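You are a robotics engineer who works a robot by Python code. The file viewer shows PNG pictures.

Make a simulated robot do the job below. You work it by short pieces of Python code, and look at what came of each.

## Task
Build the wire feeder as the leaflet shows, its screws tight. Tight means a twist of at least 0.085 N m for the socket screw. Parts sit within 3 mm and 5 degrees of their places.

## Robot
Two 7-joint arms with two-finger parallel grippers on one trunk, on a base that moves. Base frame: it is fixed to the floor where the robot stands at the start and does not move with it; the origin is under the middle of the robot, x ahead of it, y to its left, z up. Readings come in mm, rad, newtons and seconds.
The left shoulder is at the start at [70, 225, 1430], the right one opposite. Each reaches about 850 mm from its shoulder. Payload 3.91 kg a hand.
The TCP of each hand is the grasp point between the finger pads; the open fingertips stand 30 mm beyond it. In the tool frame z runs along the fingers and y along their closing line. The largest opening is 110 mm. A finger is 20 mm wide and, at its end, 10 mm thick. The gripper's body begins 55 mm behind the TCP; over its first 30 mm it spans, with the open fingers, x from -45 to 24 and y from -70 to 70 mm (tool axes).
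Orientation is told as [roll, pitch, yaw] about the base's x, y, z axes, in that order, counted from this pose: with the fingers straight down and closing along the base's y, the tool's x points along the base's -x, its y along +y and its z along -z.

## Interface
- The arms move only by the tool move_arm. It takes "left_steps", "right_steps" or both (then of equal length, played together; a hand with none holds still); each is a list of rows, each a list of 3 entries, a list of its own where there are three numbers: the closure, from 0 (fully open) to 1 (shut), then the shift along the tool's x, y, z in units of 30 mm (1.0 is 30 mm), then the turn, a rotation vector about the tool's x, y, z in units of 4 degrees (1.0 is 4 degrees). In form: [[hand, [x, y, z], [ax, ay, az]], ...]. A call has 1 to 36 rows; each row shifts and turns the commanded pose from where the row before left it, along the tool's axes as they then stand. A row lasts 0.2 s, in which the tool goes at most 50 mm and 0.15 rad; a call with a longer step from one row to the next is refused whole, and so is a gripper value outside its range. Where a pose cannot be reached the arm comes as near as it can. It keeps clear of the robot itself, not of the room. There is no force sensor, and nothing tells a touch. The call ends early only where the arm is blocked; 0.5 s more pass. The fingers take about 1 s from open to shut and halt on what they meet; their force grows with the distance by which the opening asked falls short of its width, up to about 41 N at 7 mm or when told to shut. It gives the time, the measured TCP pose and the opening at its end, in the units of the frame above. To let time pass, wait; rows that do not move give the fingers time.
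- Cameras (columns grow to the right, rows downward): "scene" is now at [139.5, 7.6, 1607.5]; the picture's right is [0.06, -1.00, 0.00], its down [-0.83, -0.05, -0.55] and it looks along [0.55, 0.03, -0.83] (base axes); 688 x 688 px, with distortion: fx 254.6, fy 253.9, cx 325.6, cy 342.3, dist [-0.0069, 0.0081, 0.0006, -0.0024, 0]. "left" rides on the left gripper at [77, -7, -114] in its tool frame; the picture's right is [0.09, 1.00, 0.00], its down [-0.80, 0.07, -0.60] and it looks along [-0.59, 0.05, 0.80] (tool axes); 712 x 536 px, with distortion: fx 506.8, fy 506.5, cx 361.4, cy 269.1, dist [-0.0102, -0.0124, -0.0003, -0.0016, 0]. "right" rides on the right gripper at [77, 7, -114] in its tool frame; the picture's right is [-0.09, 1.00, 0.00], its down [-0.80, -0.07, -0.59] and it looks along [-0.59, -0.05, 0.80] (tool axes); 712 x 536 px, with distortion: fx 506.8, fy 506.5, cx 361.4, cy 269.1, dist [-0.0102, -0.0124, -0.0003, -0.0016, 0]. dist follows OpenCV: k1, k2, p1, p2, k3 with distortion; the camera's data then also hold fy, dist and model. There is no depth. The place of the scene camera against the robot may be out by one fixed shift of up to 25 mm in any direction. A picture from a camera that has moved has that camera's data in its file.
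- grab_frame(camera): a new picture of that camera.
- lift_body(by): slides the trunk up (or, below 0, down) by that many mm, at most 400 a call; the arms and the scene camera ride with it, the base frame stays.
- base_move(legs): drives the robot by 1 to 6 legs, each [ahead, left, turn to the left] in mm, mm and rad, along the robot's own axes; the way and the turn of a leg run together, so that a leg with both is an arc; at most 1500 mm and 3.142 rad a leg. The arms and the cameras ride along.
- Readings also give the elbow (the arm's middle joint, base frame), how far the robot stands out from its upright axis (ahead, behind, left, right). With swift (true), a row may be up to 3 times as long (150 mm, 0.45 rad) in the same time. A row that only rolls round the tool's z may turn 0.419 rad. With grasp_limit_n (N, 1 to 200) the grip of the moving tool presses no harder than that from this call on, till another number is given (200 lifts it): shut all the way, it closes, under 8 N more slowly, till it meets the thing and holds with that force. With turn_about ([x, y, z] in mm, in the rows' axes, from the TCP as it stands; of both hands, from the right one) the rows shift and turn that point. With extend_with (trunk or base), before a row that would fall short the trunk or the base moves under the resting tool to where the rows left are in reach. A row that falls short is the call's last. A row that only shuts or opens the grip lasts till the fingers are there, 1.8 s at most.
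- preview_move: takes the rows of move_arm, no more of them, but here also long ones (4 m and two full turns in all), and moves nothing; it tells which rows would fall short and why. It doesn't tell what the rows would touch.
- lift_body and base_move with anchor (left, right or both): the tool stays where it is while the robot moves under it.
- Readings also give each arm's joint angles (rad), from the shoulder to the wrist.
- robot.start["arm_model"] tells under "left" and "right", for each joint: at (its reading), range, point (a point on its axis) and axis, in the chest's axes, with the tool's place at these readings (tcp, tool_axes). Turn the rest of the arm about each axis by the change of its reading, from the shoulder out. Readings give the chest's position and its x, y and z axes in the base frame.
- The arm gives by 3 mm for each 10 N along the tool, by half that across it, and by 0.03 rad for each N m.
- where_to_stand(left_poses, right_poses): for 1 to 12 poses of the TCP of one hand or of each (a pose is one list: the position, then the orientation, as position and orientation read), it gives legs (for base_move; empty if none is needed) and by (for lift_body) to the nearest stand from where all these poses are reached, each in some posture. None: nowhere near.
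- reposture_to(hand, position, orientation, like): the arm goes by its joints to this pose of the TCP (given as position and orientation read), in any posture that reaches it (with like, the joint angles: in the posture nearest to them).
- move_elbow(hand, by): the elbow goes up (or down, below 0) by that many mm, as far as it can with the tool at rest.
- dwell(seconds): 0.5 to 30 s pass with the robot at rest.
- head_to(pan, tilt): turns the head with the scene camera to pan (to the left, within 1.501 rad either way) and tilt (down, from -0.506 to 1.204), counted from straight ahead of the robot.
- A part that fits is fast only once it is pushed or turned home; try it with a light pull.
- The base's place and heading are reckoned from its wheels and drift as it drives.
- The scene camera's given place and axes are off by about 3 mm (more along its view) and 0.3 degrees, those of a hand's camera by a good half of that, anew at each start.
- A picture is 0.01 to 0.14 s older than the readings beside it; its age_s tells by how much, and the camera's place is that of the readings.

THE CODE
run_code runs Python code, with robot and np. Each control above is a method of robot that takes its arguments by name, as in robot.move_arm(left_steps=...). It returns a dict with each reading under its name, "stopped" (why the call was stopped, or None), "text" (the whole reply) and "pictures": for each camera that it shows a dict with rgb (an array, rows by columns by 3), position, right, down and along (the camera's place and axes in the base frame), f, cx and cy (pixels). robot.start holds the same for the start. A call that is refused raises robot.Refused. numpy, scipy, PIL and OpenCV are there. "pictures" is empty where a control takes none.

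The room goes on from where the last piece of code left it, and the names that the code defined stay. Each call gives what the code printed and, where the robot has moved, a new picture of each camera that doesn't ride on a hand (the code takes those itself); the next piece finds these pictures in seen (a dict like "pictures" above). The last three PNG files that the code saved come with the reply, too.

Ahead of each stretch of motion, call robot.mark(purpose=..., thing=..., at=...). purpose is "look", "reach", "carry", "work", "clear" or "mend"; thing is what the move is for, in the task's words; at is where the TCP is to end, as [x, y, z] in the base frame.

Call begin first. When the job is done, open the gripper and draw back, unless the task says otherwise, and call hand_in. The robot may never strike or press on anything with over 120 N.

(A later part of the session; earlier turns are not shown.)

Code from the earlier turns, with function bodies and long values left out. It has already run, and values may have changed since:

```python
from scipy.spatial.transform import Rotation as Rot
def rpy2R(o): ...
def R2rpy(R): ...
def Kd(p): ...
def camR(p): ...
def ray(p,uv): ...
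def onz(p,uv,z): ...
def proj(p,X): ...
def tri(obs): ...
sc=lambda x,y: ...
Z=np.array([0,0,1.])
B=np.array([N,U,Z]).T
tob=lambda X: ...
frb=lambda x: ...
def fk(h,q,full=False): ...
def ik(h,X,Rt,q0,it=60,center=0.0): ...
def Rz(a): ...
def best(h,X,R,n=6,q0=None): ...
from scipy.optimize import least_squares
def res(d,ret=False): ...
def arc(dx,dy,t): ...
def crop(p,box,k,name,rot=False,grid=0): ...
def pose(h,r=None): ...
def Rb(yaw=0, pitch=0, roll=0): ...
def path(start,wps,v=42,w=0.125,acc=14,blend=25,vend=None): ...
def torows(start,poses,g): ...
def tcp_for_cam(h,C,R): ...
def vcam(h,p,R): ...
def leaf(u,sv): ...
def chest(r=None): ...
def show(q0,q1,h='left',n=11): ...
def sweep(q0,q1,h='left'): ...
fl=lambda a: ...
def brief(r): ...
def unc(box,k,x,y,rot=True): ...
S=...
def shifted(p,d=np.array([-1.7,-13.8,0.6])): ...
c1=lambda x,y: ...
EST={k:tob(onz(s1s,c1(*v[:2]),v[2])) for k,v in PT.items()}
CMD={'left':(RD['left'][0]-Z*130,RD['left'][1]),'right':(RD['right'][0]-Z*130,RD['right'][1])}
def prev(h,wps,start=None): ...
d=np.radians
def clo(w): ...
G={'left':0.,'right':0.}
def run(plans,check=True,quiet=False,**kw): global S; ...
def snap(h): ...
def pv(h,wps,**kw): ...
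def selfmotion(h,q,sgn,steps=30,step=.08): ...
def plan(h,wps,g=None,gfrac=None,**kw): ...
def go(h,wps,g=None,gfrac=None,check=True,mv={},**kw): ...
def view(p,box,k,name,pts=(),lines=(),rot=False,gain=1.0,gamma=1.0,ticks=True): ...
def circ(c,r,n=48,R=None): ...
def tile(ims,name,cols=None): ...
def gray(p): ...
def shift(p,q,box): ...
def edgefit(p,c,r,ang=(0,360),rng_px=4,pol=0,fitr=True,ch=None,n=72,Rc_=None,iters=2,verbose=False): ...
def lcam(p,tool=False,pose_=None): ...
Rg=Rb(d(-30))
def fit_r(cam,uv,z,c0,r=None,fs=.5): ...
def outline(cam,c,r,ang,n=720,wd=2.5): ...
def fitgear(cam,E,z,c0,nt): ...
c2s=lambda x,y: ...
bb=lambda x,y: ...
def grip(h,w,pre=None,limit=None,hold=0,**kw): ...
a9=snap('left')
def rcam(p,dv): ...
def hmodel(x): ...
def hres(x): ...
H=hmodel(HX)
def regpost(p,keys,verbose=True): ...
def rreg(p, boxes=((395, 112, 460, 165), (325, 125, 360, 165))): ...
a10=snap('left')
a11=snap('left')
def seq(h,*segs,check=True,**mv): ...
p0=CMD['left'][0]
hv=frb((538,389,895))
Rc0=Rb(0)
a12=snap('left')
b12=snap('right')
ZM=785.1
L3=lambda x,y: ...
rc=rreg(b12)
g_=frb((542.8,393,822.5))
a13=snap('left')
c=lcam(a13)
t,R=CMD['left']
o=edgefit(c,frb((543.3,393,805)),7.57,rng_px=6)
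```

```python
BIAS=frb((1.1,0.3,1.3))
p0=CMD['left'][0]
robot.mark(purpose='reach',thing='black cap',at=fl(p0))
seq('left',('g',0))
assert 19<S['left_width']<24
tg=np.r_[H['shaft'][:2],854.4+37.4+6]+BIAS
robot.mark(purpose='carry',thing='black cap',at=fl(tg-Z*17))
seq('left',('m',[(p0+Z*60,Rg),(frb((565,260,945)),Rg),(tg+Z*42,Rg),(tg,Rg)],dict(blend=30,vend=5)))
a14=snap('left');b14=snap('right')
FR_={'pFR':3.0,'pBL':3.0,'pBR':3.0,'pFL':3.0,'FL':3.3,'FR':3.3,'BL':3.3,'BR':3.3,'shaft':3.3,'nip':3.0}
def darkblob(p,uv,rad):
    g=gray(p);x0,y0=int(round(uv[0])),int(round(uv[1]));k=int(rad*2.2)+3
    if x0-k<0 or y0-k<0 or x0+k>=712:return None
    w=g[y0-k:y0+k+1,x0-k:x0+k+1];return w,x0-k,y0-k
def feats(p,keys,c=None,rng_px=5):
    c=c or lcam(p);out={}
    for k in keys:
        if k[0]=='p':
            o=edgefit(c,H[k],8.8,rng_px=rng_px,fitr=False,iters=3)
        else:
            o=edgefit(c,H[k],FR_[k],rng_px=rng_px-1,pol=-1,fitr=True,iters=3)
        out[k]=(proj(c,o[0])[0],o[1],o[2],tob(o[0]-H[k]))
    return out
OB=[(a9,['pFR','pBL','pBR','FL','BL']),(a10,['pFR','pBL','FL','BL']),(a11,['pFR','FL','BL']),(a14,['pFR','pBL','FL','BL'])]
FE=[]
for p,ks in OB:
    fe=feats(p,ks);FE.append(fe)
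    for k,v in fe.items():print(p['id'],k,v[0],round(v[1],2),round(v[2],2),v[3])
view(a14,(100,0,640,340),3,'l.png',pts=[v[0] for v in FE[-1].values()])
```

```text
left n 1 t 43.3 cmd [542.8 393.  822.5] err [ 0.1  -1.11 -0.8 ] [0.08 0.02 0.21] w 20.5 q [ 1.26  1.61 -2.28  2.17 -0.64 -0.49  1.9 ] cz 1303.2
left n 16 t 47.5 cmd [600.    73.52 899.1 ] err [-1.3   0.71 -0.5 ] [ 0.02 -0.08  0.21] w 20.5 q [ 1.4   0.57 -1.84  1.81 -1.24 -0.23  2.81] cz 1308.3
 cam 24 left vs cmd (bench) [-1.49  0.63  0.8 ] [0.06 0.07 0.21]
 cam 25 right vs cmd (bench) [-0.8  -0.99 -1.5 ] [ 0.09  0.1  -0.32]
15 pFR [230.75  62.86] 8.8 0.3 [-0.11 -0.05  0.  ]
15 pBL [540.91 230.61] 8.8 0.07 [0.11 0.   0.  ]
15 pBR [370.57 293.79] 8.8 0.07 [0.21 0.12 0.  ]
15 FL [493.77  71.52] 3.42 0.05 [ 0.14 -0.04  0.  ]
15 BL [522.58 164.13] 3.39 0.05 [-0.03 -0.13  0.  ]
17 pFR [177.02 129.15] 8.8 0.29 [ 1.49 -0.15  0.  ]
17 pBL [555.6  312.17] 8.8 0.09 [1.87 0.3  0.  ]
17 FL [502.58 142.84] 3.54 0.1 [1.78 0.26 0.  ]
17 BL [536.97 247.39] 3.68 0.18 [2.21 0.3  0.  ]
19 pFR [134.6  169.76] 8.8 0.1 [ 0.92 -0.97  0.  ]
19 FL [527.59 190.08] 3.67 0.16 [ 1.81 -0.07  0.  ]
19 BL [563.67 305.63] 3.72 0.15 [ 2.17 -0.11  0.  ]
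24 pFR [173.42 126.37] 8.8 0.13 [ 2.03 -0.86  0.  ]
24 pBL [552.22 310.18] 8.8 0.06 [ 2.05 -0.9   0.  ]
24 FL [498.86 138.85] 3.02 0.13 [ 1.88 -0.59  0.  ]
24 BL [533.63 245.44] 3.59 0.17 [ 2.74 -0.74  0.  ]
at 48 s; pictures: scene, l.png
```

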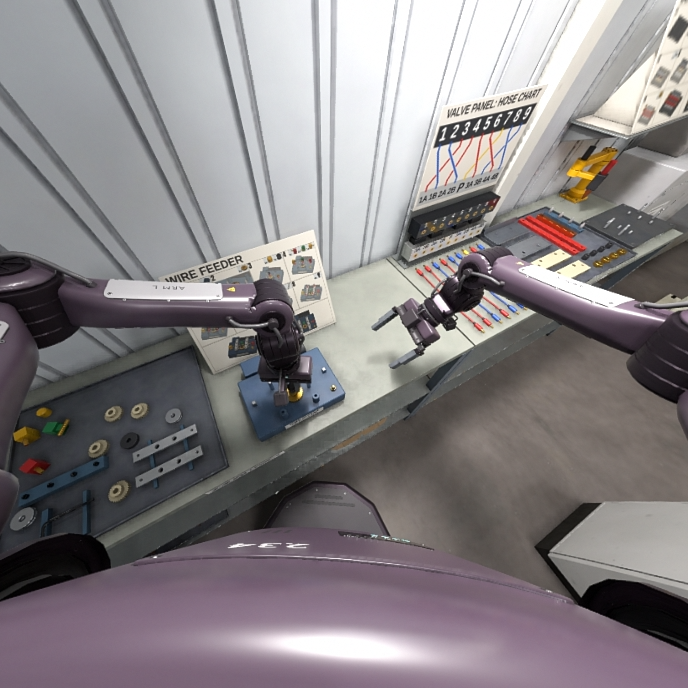

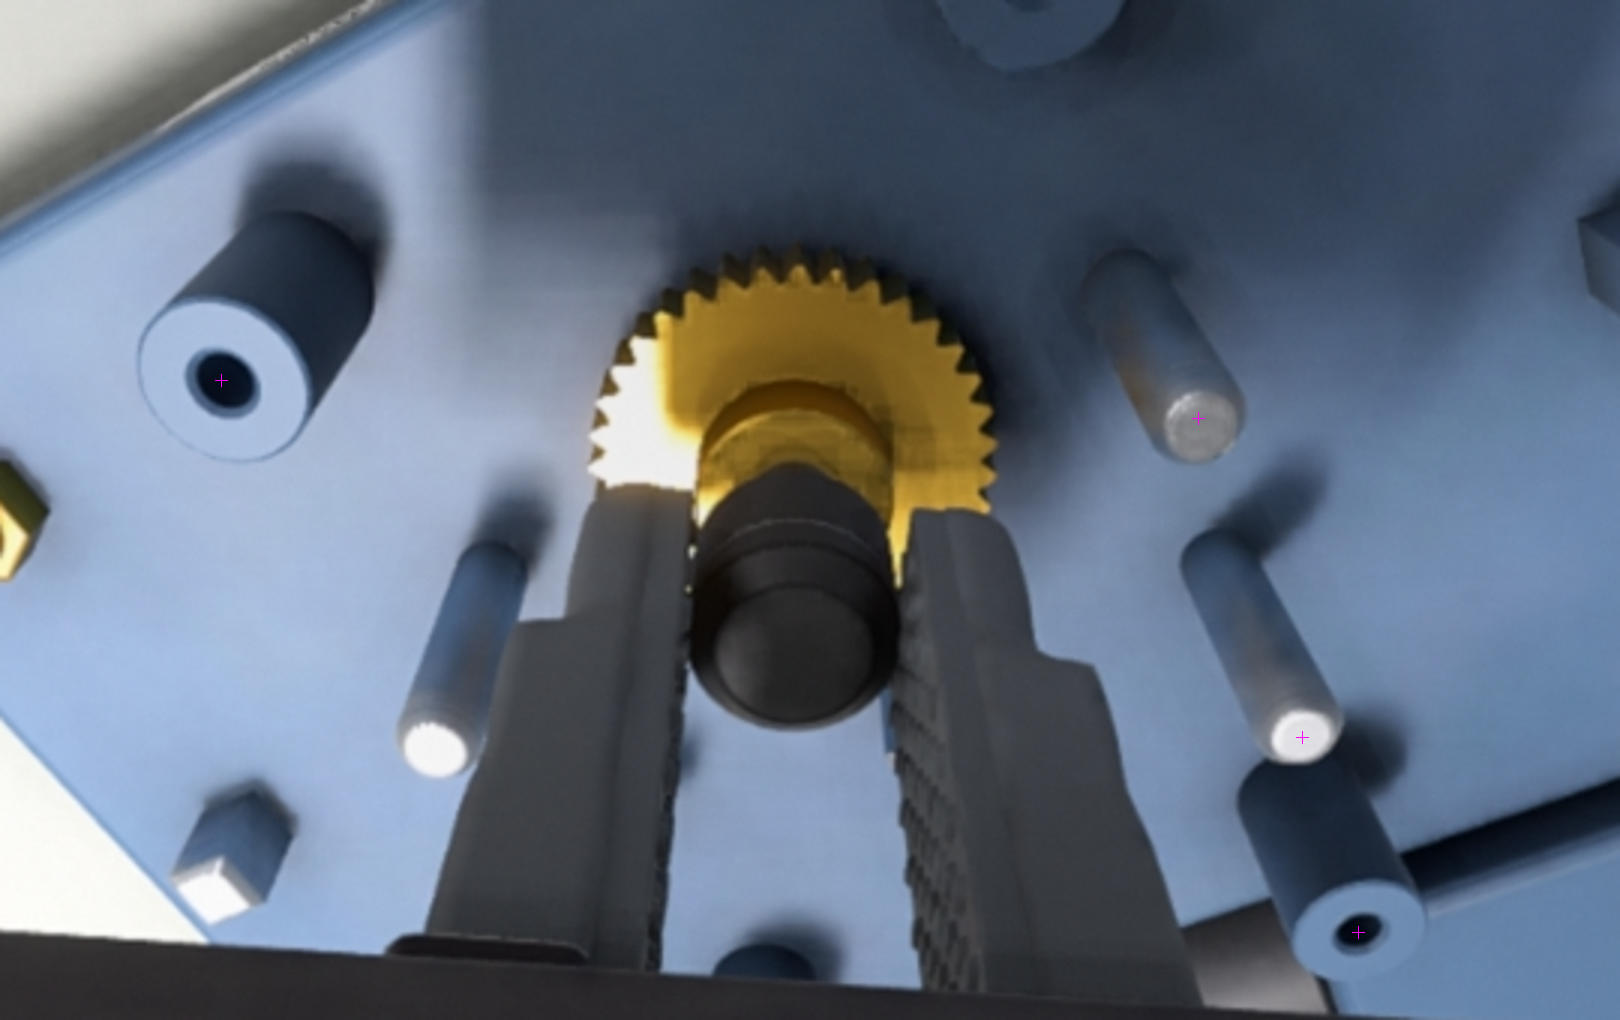

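```python
def register(p,keys,extra=(),verbose=True,rng_px=5,init=None):
    t,R=p['cmd'];x=np.r_[-BIAS if init is None else init,0,0,0]
    def cam(x): return lcam(p,pose_=(t+x[:3],Rot.from_rotvec(x[3:]).as_matrix()@R))
    for it in range(2):
        fe=feats(p,keys,cam(x),rng_px=rng_px if it==0 else 3.5)
        ob=[(H[k],v[0],(.4 if k[0]=='p' else .7)*(1 if v[2]<.2 else 2)) for k,v in fe.items()]+list(extra)
        def fn(x):
            c=cam(x);return np.r_[np.concatenate([(proj(c,X)[0]-uv)/sg for X,uv,sg in ob]),(x[:3]+BIAS)/1.5,x[3:]/d(.15)]
        f=least_squares(fn,x,loss='soft_l1',x_scale=[1,1,1,.003,.003,.003]);x=f.x
    p['act']=(t+x[:3],Rot.from_rotvec(x[3:]).as_matrix()@R);p['cam']=cam(x)
    if verbose: print('  reg',p['id'],'offset',tob(x[:3]),'rot',np.degrees(x[3:])@B,'res',f.fun[:-6])
    return p['act']
for p,ks in OB[:3]: register(p,ks)
ta,Ra=register(a14,['pFR','pBL','FL','BL','FR'])
o=edgefit(a14['cam'],ta+Ra@[0,0,17.5],7.5,rng_px=4);print('cap in tool',Ra.T@(o[0]-ta),o[1:3])
cb=np.r_[o[0][:2],o[0][2]-19.9];print('cap bottom',tob(cb),'shaft',tob(H['shaft']))
rc=rreg(b14)
view(b14,(380,190,450,260),14,'r.png',rot=True,gamma=.7,lines=[proj(rc,circ(cb+Z*dz,rr)) for dz,rr in((0,11),(19.9,7.5))]+[proj(rc,circ(H['shaft']-Z*3,4.7))])
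```

```text
reg 15 offset [-0.21 -0.04  0.19] rot [ 0.01  0.01 -0.01] res [-0.19  0.37  0.02 -0.06 -0.32 -0.21  0.12 -0.02  0.58  0.23]
  reg 17 offset [-1.5  -0.23 -0.62] rot [ 0.   -0.05 -0.01] res [ 0.02  0.04  0.09  0.54  0.13 -0.08 -0.32 -0.87]
  reg 19 offset [-0.76  0.21 -1.44] rot [-0.02 -0.01  0.06] res [ 0.06  0.16 -0.1  -0.56  0.06  0.28]
  reg 24 offset [-2.25  0.65 -0.44] rot [ 0.06 -0.19  0.13] res [ 0.26  0.73  0.61  1.16 -0.17 -0.8  -0.34 -0.92 -0.97 -2.05]
cap in tool [-1.13  0.12 17.5 ] (np.float64(8.096959047759038), 0.17183556755132212)
cap bottom [598.85  73.73 861.26] shaft [598.9   73.22 854.36]
   right shift [-0.65 -0.33]
at 48 s; pictures: r.png
```

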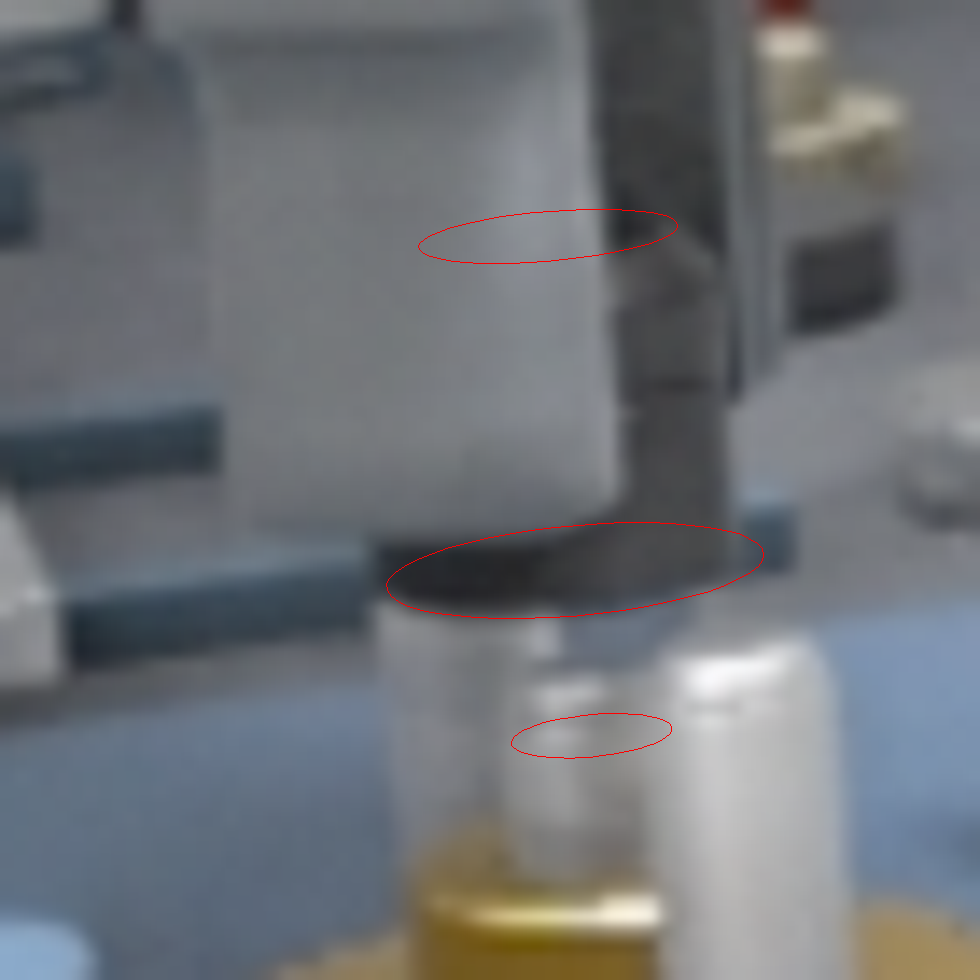

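```python
p0=CMD['left'][0]+frb((1.1,-0.85,0))
go('left',[(p0-Z*3,Rg),(np.r_[p0[:2],883],Rg)],v=7,acc=4,vend=3,blend=1)
a15=snap('left');b15=snap('right')
ta,Ra=register(a15,['pFR','FL','BL']);print(tob(ta))
print(shift(a14,a15,(335,160,395,245)))
rc=rreg(b15)
tile([view(a15,(290,70,440,260),5,None,gamma=.7),view(b15,(380,180,450,250),13,None,rot=True,gamma=.7,lines=[proj(rc,circ(np.r_[H['shaft'][:2],843.5],11.5))])],'l.png')
```

```text
left n 4 t 48.5 cmd [601.1   72.67 883.  ] err [ 0.3  -0.16  0.7 ] [0.16 0.04 0.15] w 20.5 q [ 1.37  0.56 -1.85  1.77 -1.22 -0.25  2.78] cz 1308.3
 cam 26 left vs cmd (bench) [-1.7   0.09  1.7 ] [ 0.19 -0.02  0.22]
 cam 27 right vs cmd (bench) [-1.06 -0.86 -1.4 ] [ 0.08  0.09 -0.32]
  reg 26 offset [-1.83  0.75  1.4 ] rot [ 0.03 -0.02 -0.04] res [-0.05 -0.18 -0.2   0.13  0.39  0.2 ]
[599.28  73.42 884.4 ]
(array([-0.55, -0.34], dtype=float32), 0.8967908725013017)
   right shift [-0.85 -0.59]
at 49 s; pictures: scene, l.png
```

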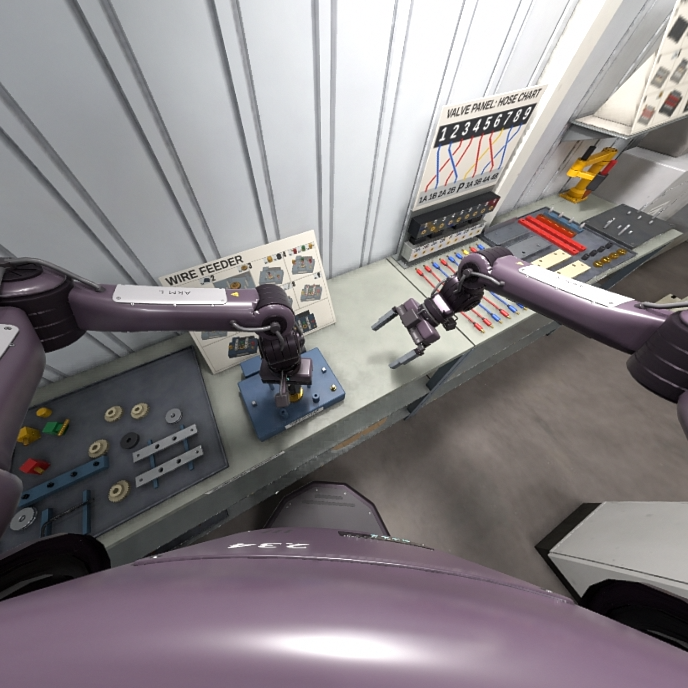

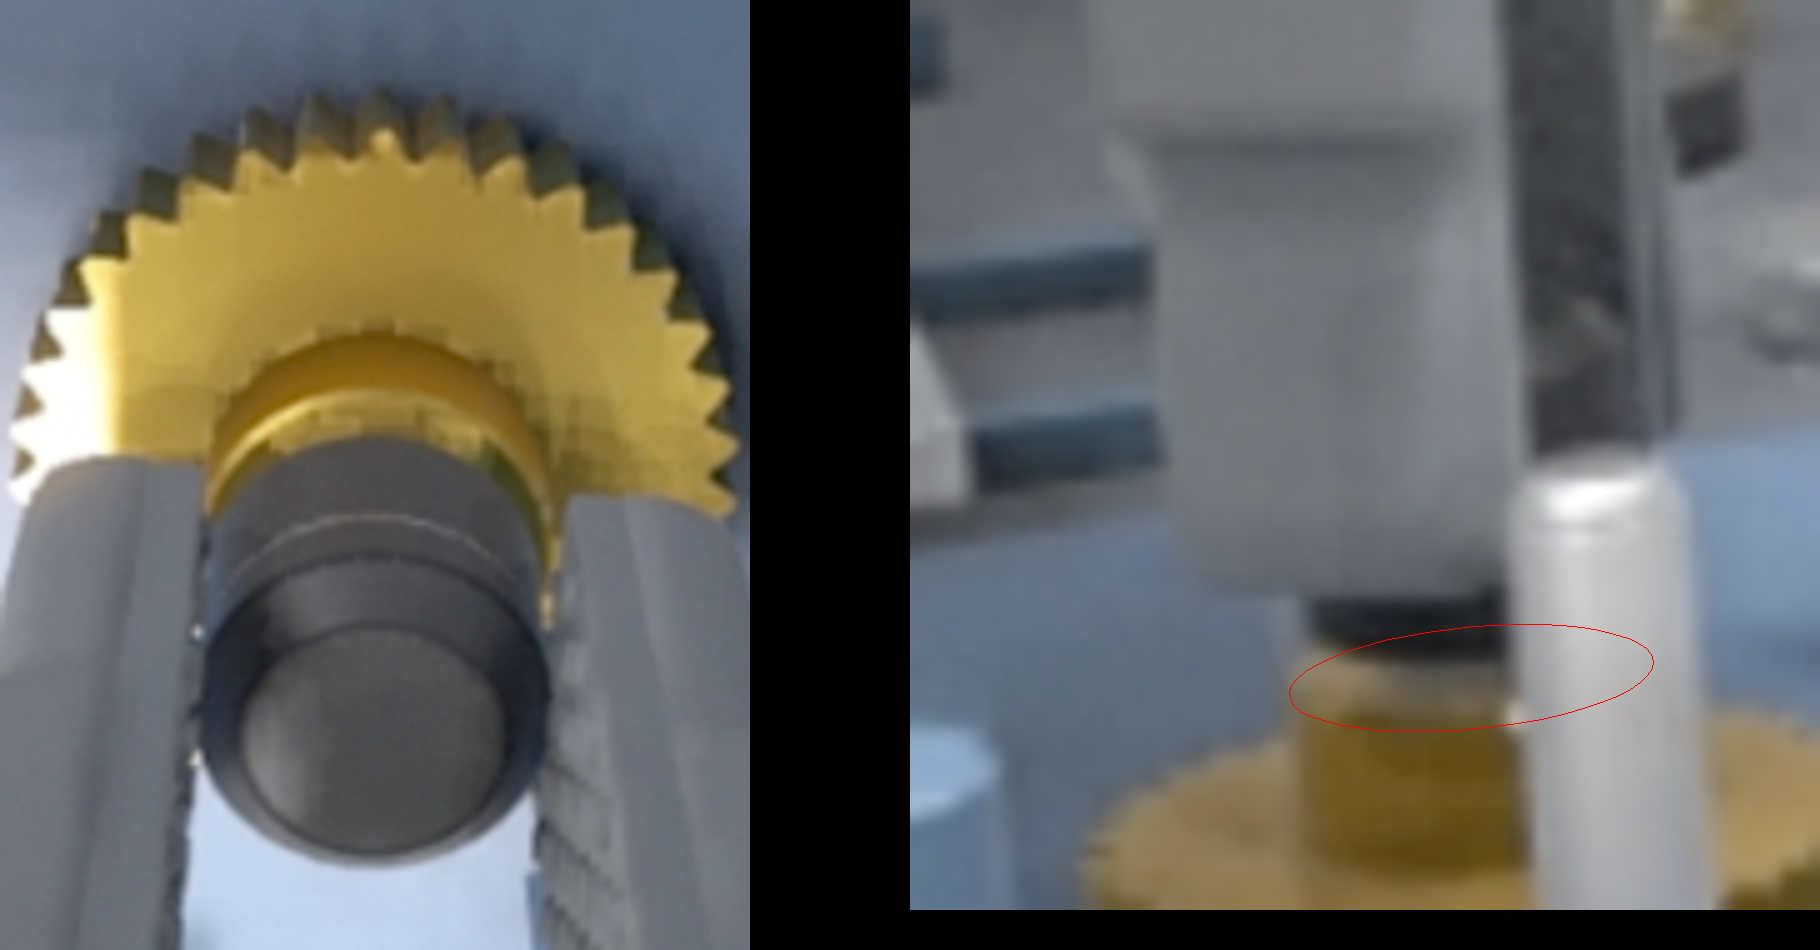

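```python
p0=CMD['left'][0]
robot.mark(purpose='work',thing='black cap',at=fl(np.r_[p0[:2],881]))
go('left',[(np.r_[p0[:2],875],Rg)],v=4,acc=3,vend=2)
a16=snap('left');b16=snap('right')
ta,Ra=register(a16,['pFR','FL','BL'],init=frb((-1.8,.7,5)));print(tob(ta))
print(shift(a15,a16,(335,160,395,245)))
rc=rreg(b16)
tile([view(a16,(290,70,440,260),5,None,gamma=.7),view(b16,(380,180,450,250),13,None,rot=True,gamma=.7,lines=[proj(rc,circ(np.r_[H['shaft'][:2],843.5],11.5))])],'l.png')
```

```text
left n 3 t 49.4 cmd [601.1   72.67 875.  ] err [-0.94  1.    6.9 ] [ 0.02 -0.08  0.21] w 20.5 q [ 1.36  0.55 -1.85  1.75 -1.21 -0.25  2.77] cz 1308.3
 cam 28 left vs cmd (bench) [-1.88 -1.24  8.  ] [ 0.15 -0.11  0.27]
 cam 29 right vs cmd (bench) [-0.58 -0.7  -0.2 ] [ 0.11  0.11 -0.25]
  reg 28 offset [-1.96  0.48  6.2 ] rot [ 0.01 -0.02  0.03] res [-0.03 -0.   -0.35 -0.34  0.53  0.43]
[599.15  73.14 881.2 ]
(array([-0.2,  0.1], dtype=float32), 0.977060896054279)
   right shift [-2.01 -1.27]
at 49 s; pictures: scene, l.png
```

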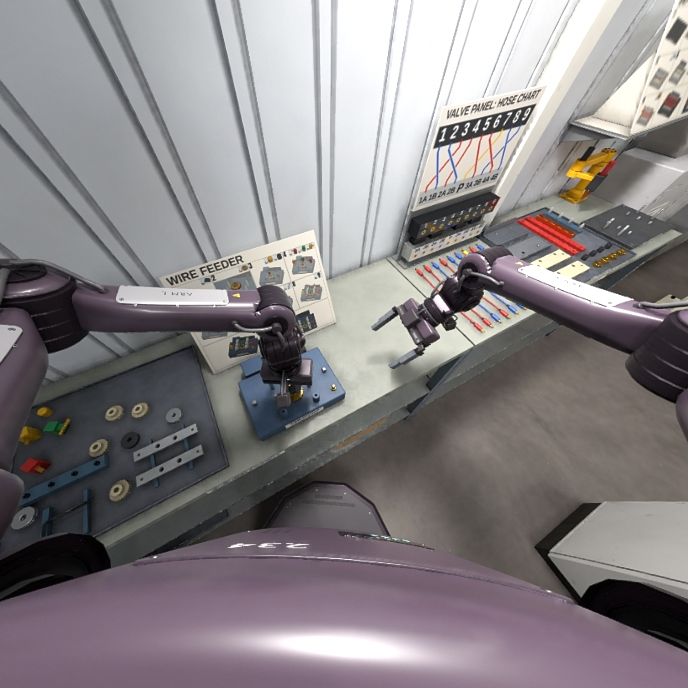

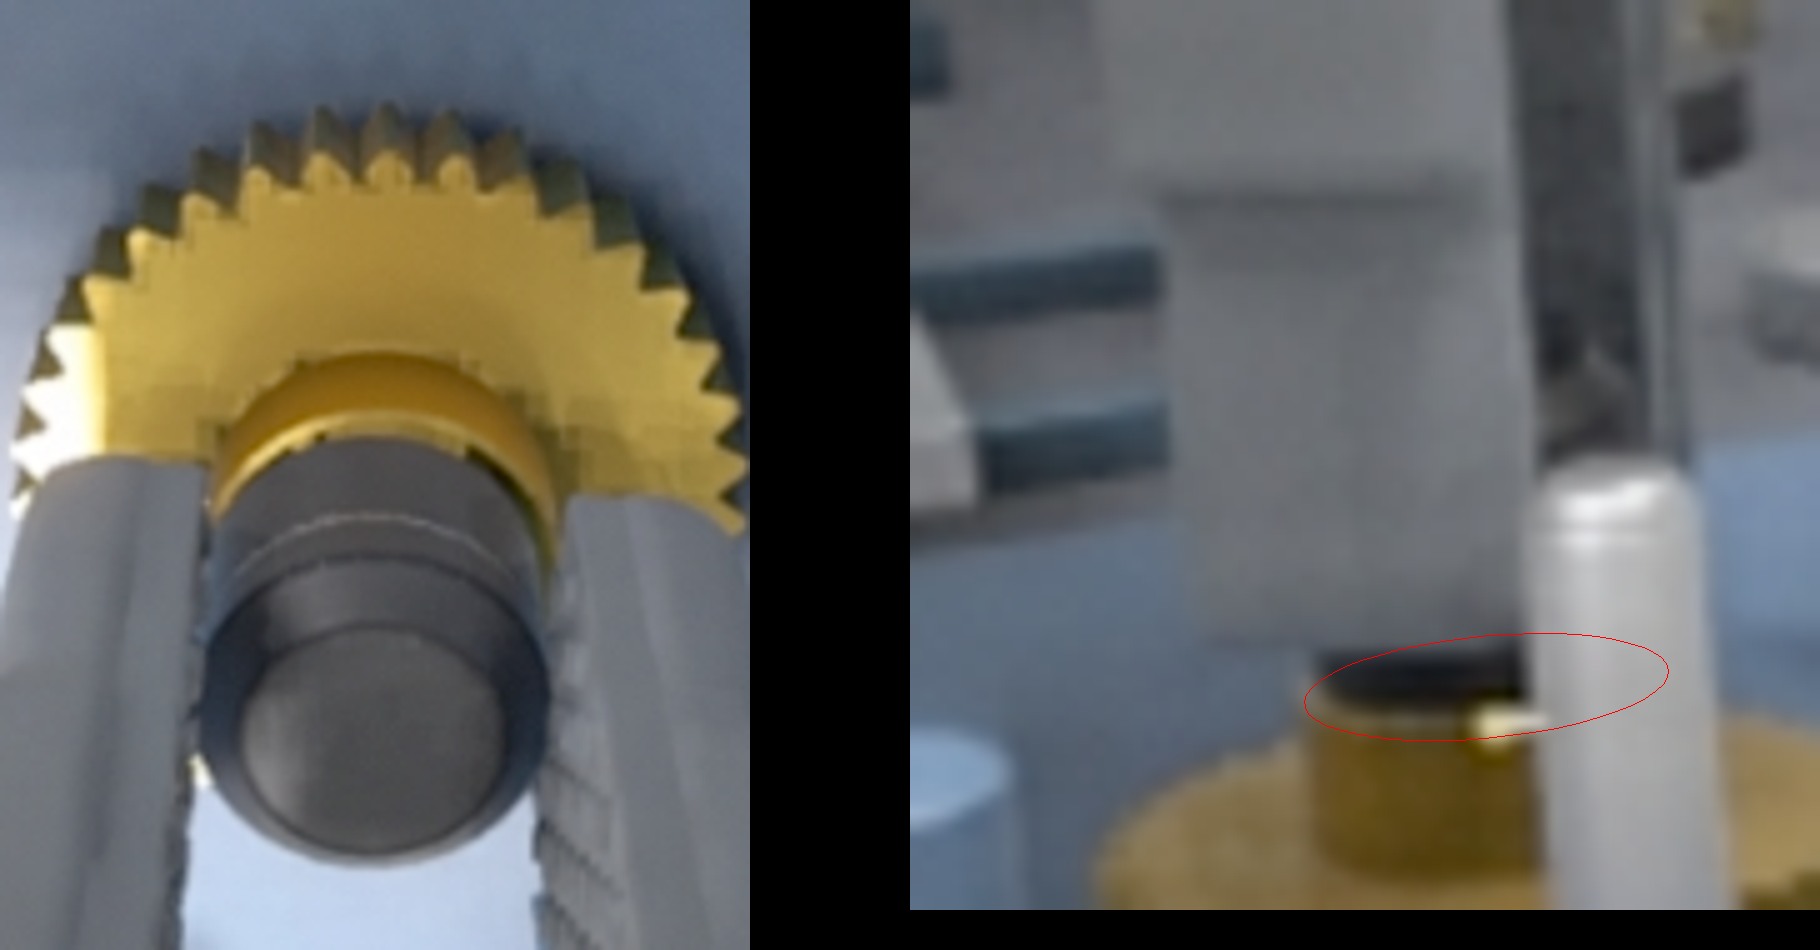

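```python
go('left',[(np.r_[p0[:2],882.8],Rg)],v=5,acc=4,vend=3)
a17=snap('left');b17=snap('right')
ta,Ra=register(a17,['pFR','FL','BL'],init=frb((-1.8,.7,-1)));print(tob(ta))
print('cap',shift(a16,a17,(335,160,395,245)),'gear',shift(a16,a17,(310,85,420,150)),'before',shift(a16,a15,(310,85,420,150)))
```

```text
left n 3 t 50.2 cmd [601.1   72.67 882.8 ] err [-1.07  1.38 -0.6 ] [0.23 0.06 0.21] w 20.5 q [ 1.36  0.56 -1.85  1.76 -1.22 -0.25  2.77] cz 1309.1
 cam 30 left vs cmd (bench) [-0.81 -0.35  0.4 ] [0.13 0.02 0.03]
 cam 31 right vs cmd (bench) [-0.96 -1.46  0.7 ] [ 0.12  0.12 -0.28]
  reg 30 offset [-1.99  0.56 -1.41] rot [ 0.04 -0.02 -0.05] res [ 0.03 -0.22 -0.23  0.17  0.25  0.14]
[599.11  73.23 881.39]
cap (array([-0.07,  0.01], dtype=float32), 0.9987554544339462) gear (array([-0.23,  0.25], dtype=float32), 0.9896344020852473) before (array([-0.6 , -3.74], dtype=float32), 0.960359493704073)
at 50 s; pictures: scene
```

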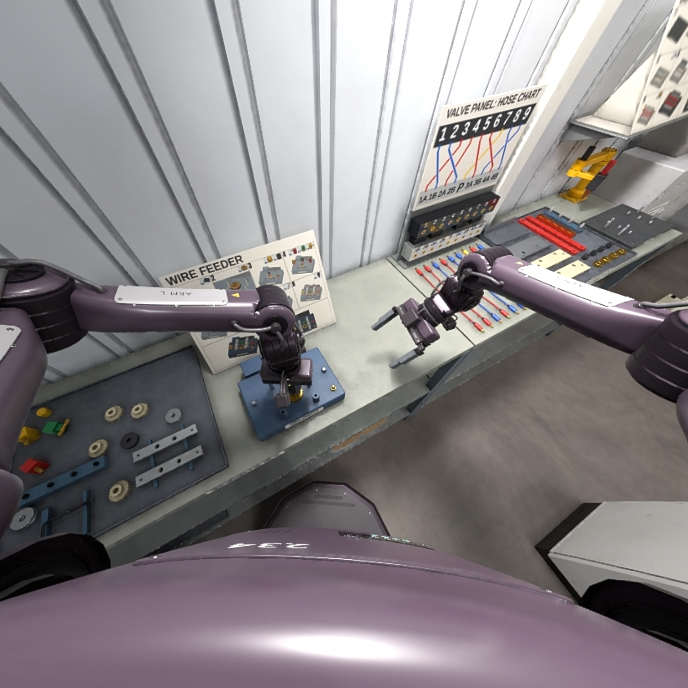

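```python
p0=CMD['left'][0]
robot.mark(purpose='clear',thing='black cap',at=fl(p0+Z*55))
seq('left',('r',[(p0-Z*1,Rg)]),('g',36))
hv=frb((868,682,890));Ry=Rb(d(0))
robot.mark(purpose='reach',thing='yellow cap',at=fl(frb((870,684,822))))
seq('left',('m',[(p0+Z*55,Rg),(frb((720,350,940)),Rb(d(-15))),(frb((850,640,910)),Ry),(hv,Ry)],dict(blend=40)))
a18=snap('left');b18=snap('right')
view(a18,(100,0,640,340),3,'l.png');view(b18,(280,100,520,340),5,'r.png',rot=True)
```

```text
left n 2 t 51.3 cmd [601.1   72.67 881.8 ] err [ 0.84 -0.19 -0.4 ] [0.23 0.06 0.21] w 35.6 q [ 1.36  0.56 -1.85  1.76 -1.22 -0.25  2.77] cz 1307.8
left n 20 t 55.8 cmd [868. 682. 890.] err [ 2.59  1.92 -0.3 ] [-0.17  0.06  0.  ] w 35.6 q [ 1.12  1.06 -2.34  0.21 -0.76  0.99  1.81] cz 1302.2
 cam 32 left vs cmd (bench) [ 2.22  1.61 -0.5 ] [-0.24 -0.01 -0.05]
 cam 33 right vs cmd (bench) [ 0.33 -0.92 -0.9 ] [-0.    0.19 -0.33]
at 56 s; pictures: scene, l.png, r.png
```

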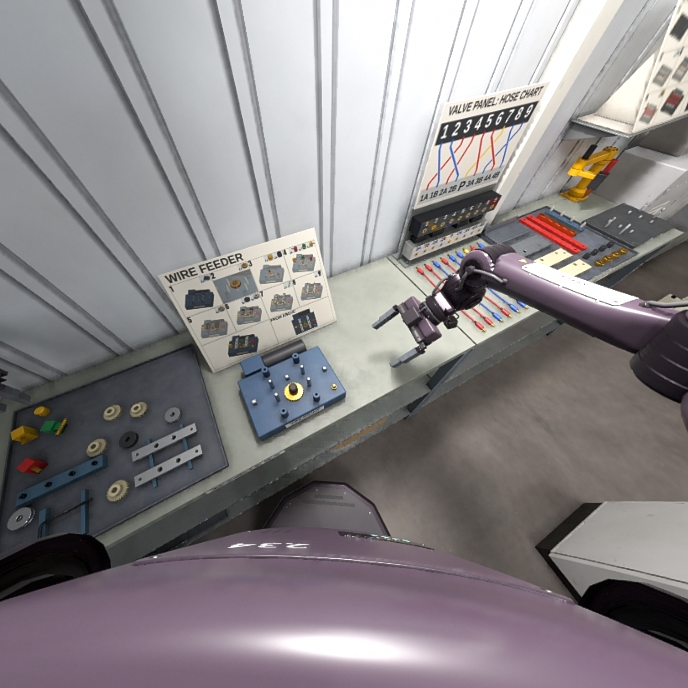

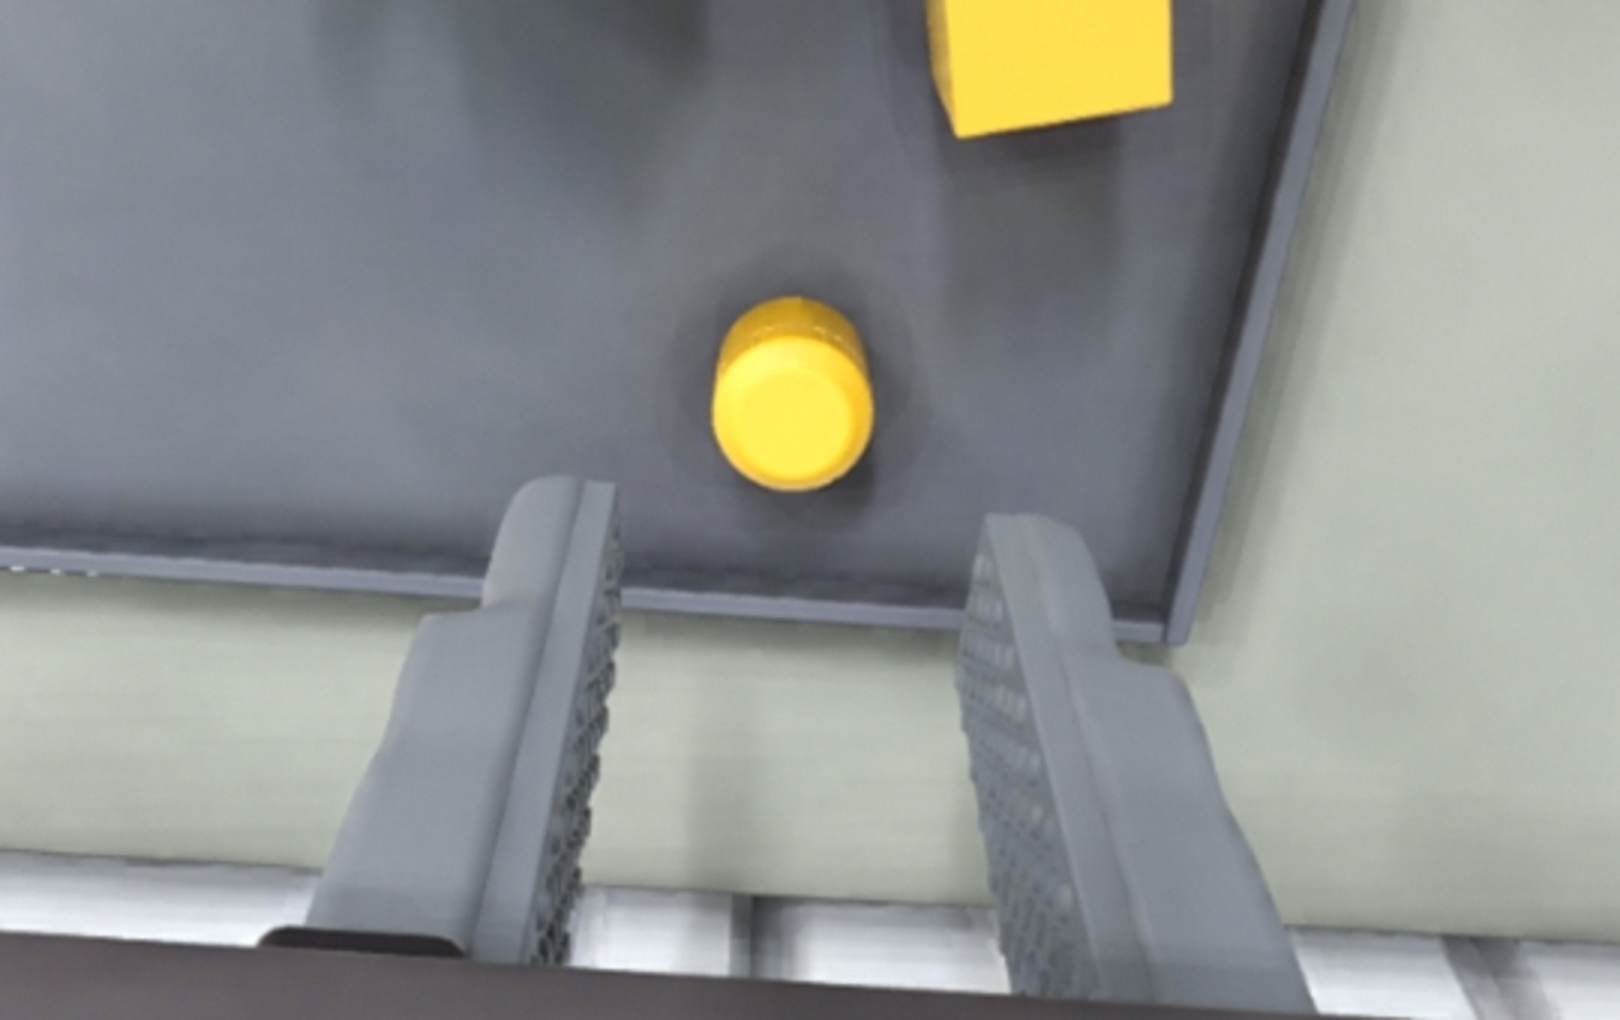

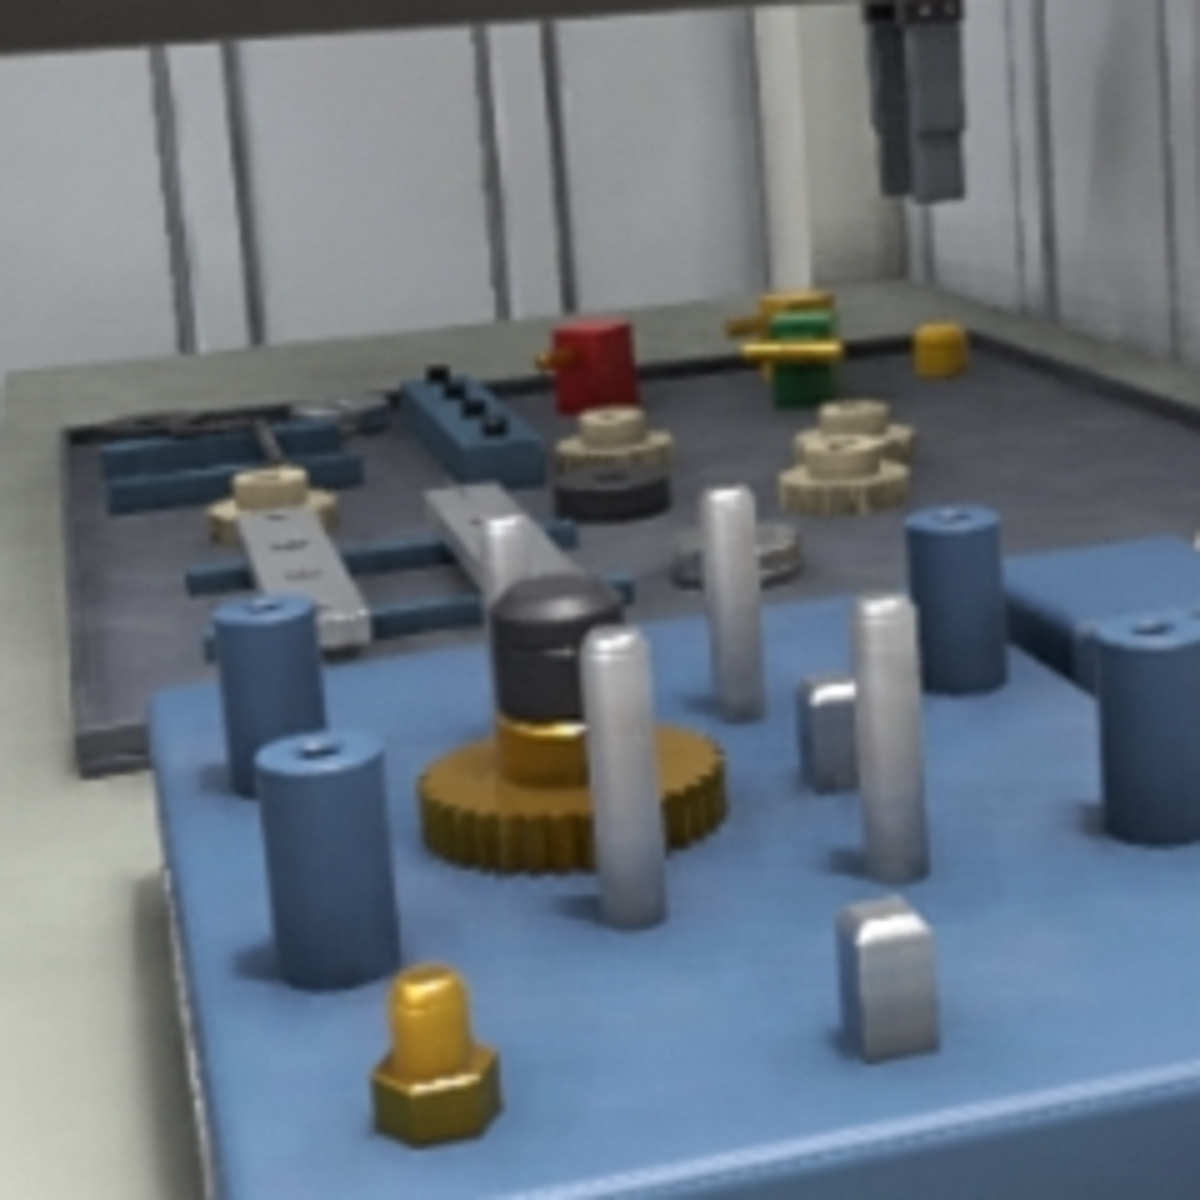

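```python
c=lcam(a18)
for z in(802,803.5):
    o=edgefit(c,onz(c,L3(792,412),z),11,rng_px=2.5);print(z,tob(o[0]),o[1:3])
ob_=edgefit(c,onz(c,L3(795,365),ZM),11,rng_px=4,ang=[(125,235)],fitr=True);print(tob(ob_[0]),ob_[1:3])
yc=o[0]
g_=np.r_[yc[:2],822.5]
print(pv('left',[(g_+Z*30,Ry),(g_,Ry)]))
print(S['chest position'])
```

```text
802 [871.95 682.51 802.  ] (np.float64(11.027851873161508), 0.043403955867675315)
803.5 [871.34 682.45 803.5 ] (np.float64(10.948180693973827), 0.046482456395791516)
[872.  682.5 785.1] (np.float64(10.928531569964669), 0.035954031232993344)
left hand would fall short: row 4, 5 (row 4: joint 3 at its end (1 is at the shoulder); short by 13.0 mm and 0.0 rad; the last pose is in reach with the trunk moved by -5
[247.9, 114.7, 1302.2]
at 56 s; pictures: scene
```

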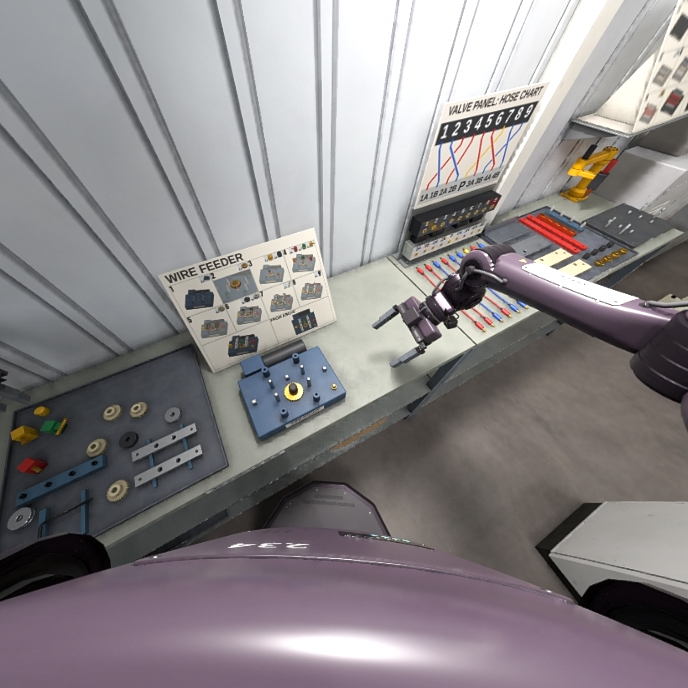

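```python
Ry=Rb(0,d(12));gp=np.r_[ob_[0][:2],798.5];g_=gp-Ry@[0,0,24]
seq('left',('m',[(g_+Z*32,Ry),(g_,Ry)],dict(v=25,acc=10,vend=4,blend=10)))
a19=snap('left');c=lcam(a19);t,R=CMD['left']
o=edgefit(c,np.r_[ob_[0][:2],802],11,rng_px=7,ang=[(-110,110)],fitr=False,iters=3);print(tob(o[0]),o[1:3],R.T@(o[0]-t))
o2=edgefit(c,np.r_[o[0][:2],ZM],11,rng_px=5,ang=[(115,245)],fitr=False);print(tob(o2[0]),o2[1:3],R.T@(o2[0]-t))
view(a19,(220,60,520,300),5,'l.png',pts=np.vstack([o[3],o2[3]]))
```

```text
left n 7 t 58.4 cmd [867.01 682.5  821.98] err [-0.23 -0.41  0.62] [-0.06  0.08  0.05] w 35.6 q [ 0.86  1.25 -1.8   0.54 -0.56  0.56  1.81] cz 1301.5
 cam 34 left vs cmd (bench) [-0.92  1.6   1.42] [-0.19 -0.05 -0.01]
[873.44 684.31 802.  ] (11, 0.0442853271935828) [-2.14  1.8  20.88]
[873.97 684.28 785.1 ] (11, 0.04160385730664107) [ 0.86  1.78 37.52]
at 58 s; pictures: scene, l.png
```

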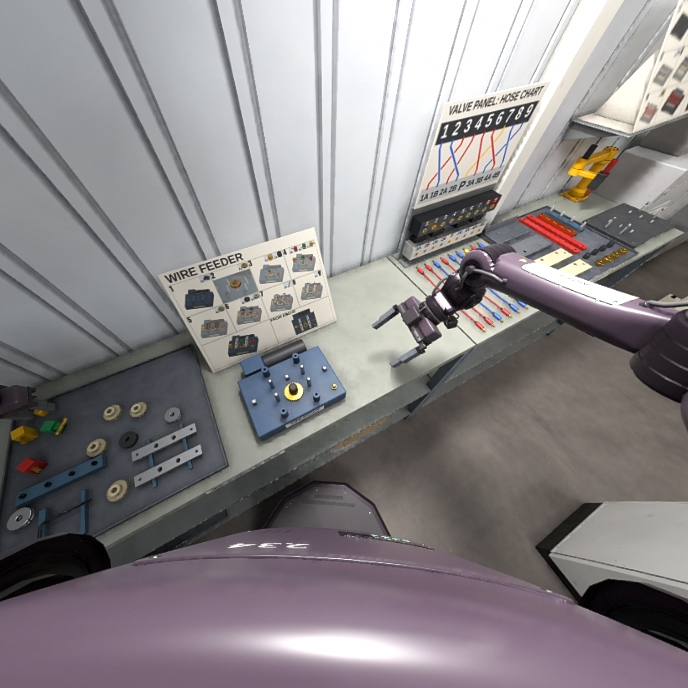

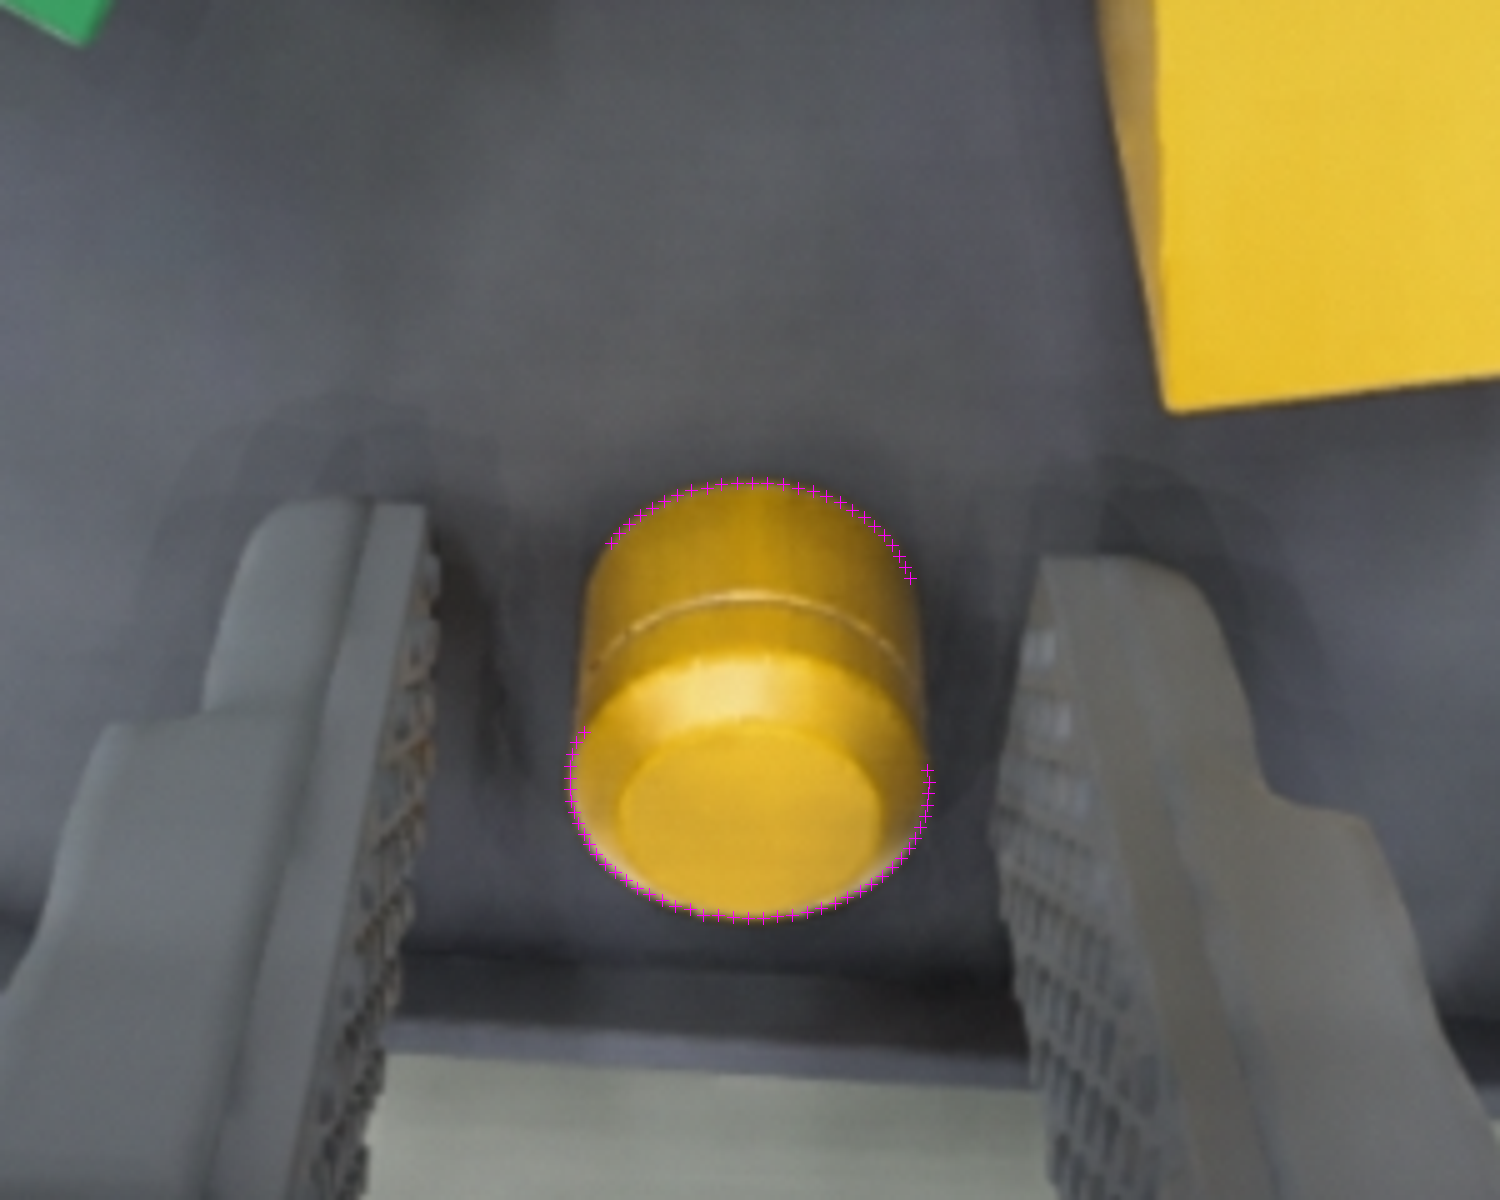

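```python
p0=CMD['left'][0]+frb((1.5,1.8,0))
seq('left',('r',[(p0,Ry)]),('g',0))
assert 19<S['left_width']<24
a20=snap('left');c=lcam(a20);t,R=CMD['left']
o2=edgefit(c,frb((873.8,684.3,ZM)),11,rng_px=5,ang=[(130,230)],fitr=False);capt=R.T@(o2[0]-t);print(tob(o2[0]),o2[1:3],capt)
Rn=Rb(d(-35),d(12))
tg=H['nip']+Z*6-Rn@capt+frb((1.6,-0.3,0.6))
robot.mark(purpose='carry',thing='yellow cap',at=fl(tg-Z*16))
seq('left',('m',[(p0+Z*80,Ry),(frb((720,380,940)),Rb(d(-15),d(12))),(tg+frb((0,35,55)),Rn),(tg+Z*25,Rn),(tg,Rn)],dict(blend=25,vend=5)))
a21=snap('left');b21=snap('right');rc=rreg(b21)
t,R=CMD['left'];cb=t+R@capt-frb((1.6,-0.3,0.6))
view(a21,(100,0,640,340),3,'l.png',pts=proj(lcam(a21),[H[k] for k in H]))
view(b21,(395,105,475,195),12,'r.png',rot=True,lines=[proj(rc,circ(cb,11)),proj(rc,circ(H['nip']-Z*3,4.7)),proj(rc,circ(H['nip']-Z*10.4,8))])
```

```text
left n 2 t 59.3 cmd [868.51 684.3  821.98] err [-0.36  0.9   2.52] [-0.17  0.08  0.02] w 20.9 q [ 0.86  1.23 -1.81  0.5  -0.56  0.58  1.81] cz 1301.5
 cam 35 left vs cmd (bench) [-0.05 -0.34  2.72] [-0.12  0.02  0.02]
[874.1  684.15 785.1 ] (11, 0.03696262708266751) [ 2.2  -0.16 37.23]
left n 27 t 65.7 cmd [559.97 -24.13 886.33] err [ 0.4  -0.99 -1.13] [-0.13 -0.09  0.04] w 20.9 q [ 1.38  0.26 -1.87  1.69 -1.19 -0.44  2.9 ] cz 1302.4
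 cam 36 left vs cmd (bench) [ 0.42 -0.94 -0.13] [-0.18 -0.18  0.16]
 cam 37 right vs cmd (bench) [-1.25 -0.93 -1.2 ] [ 0.13  0.11 -0.23]
   right shift [-0.21 -0.56]
at 66 s; pictures: scene, l.png, r.png
```

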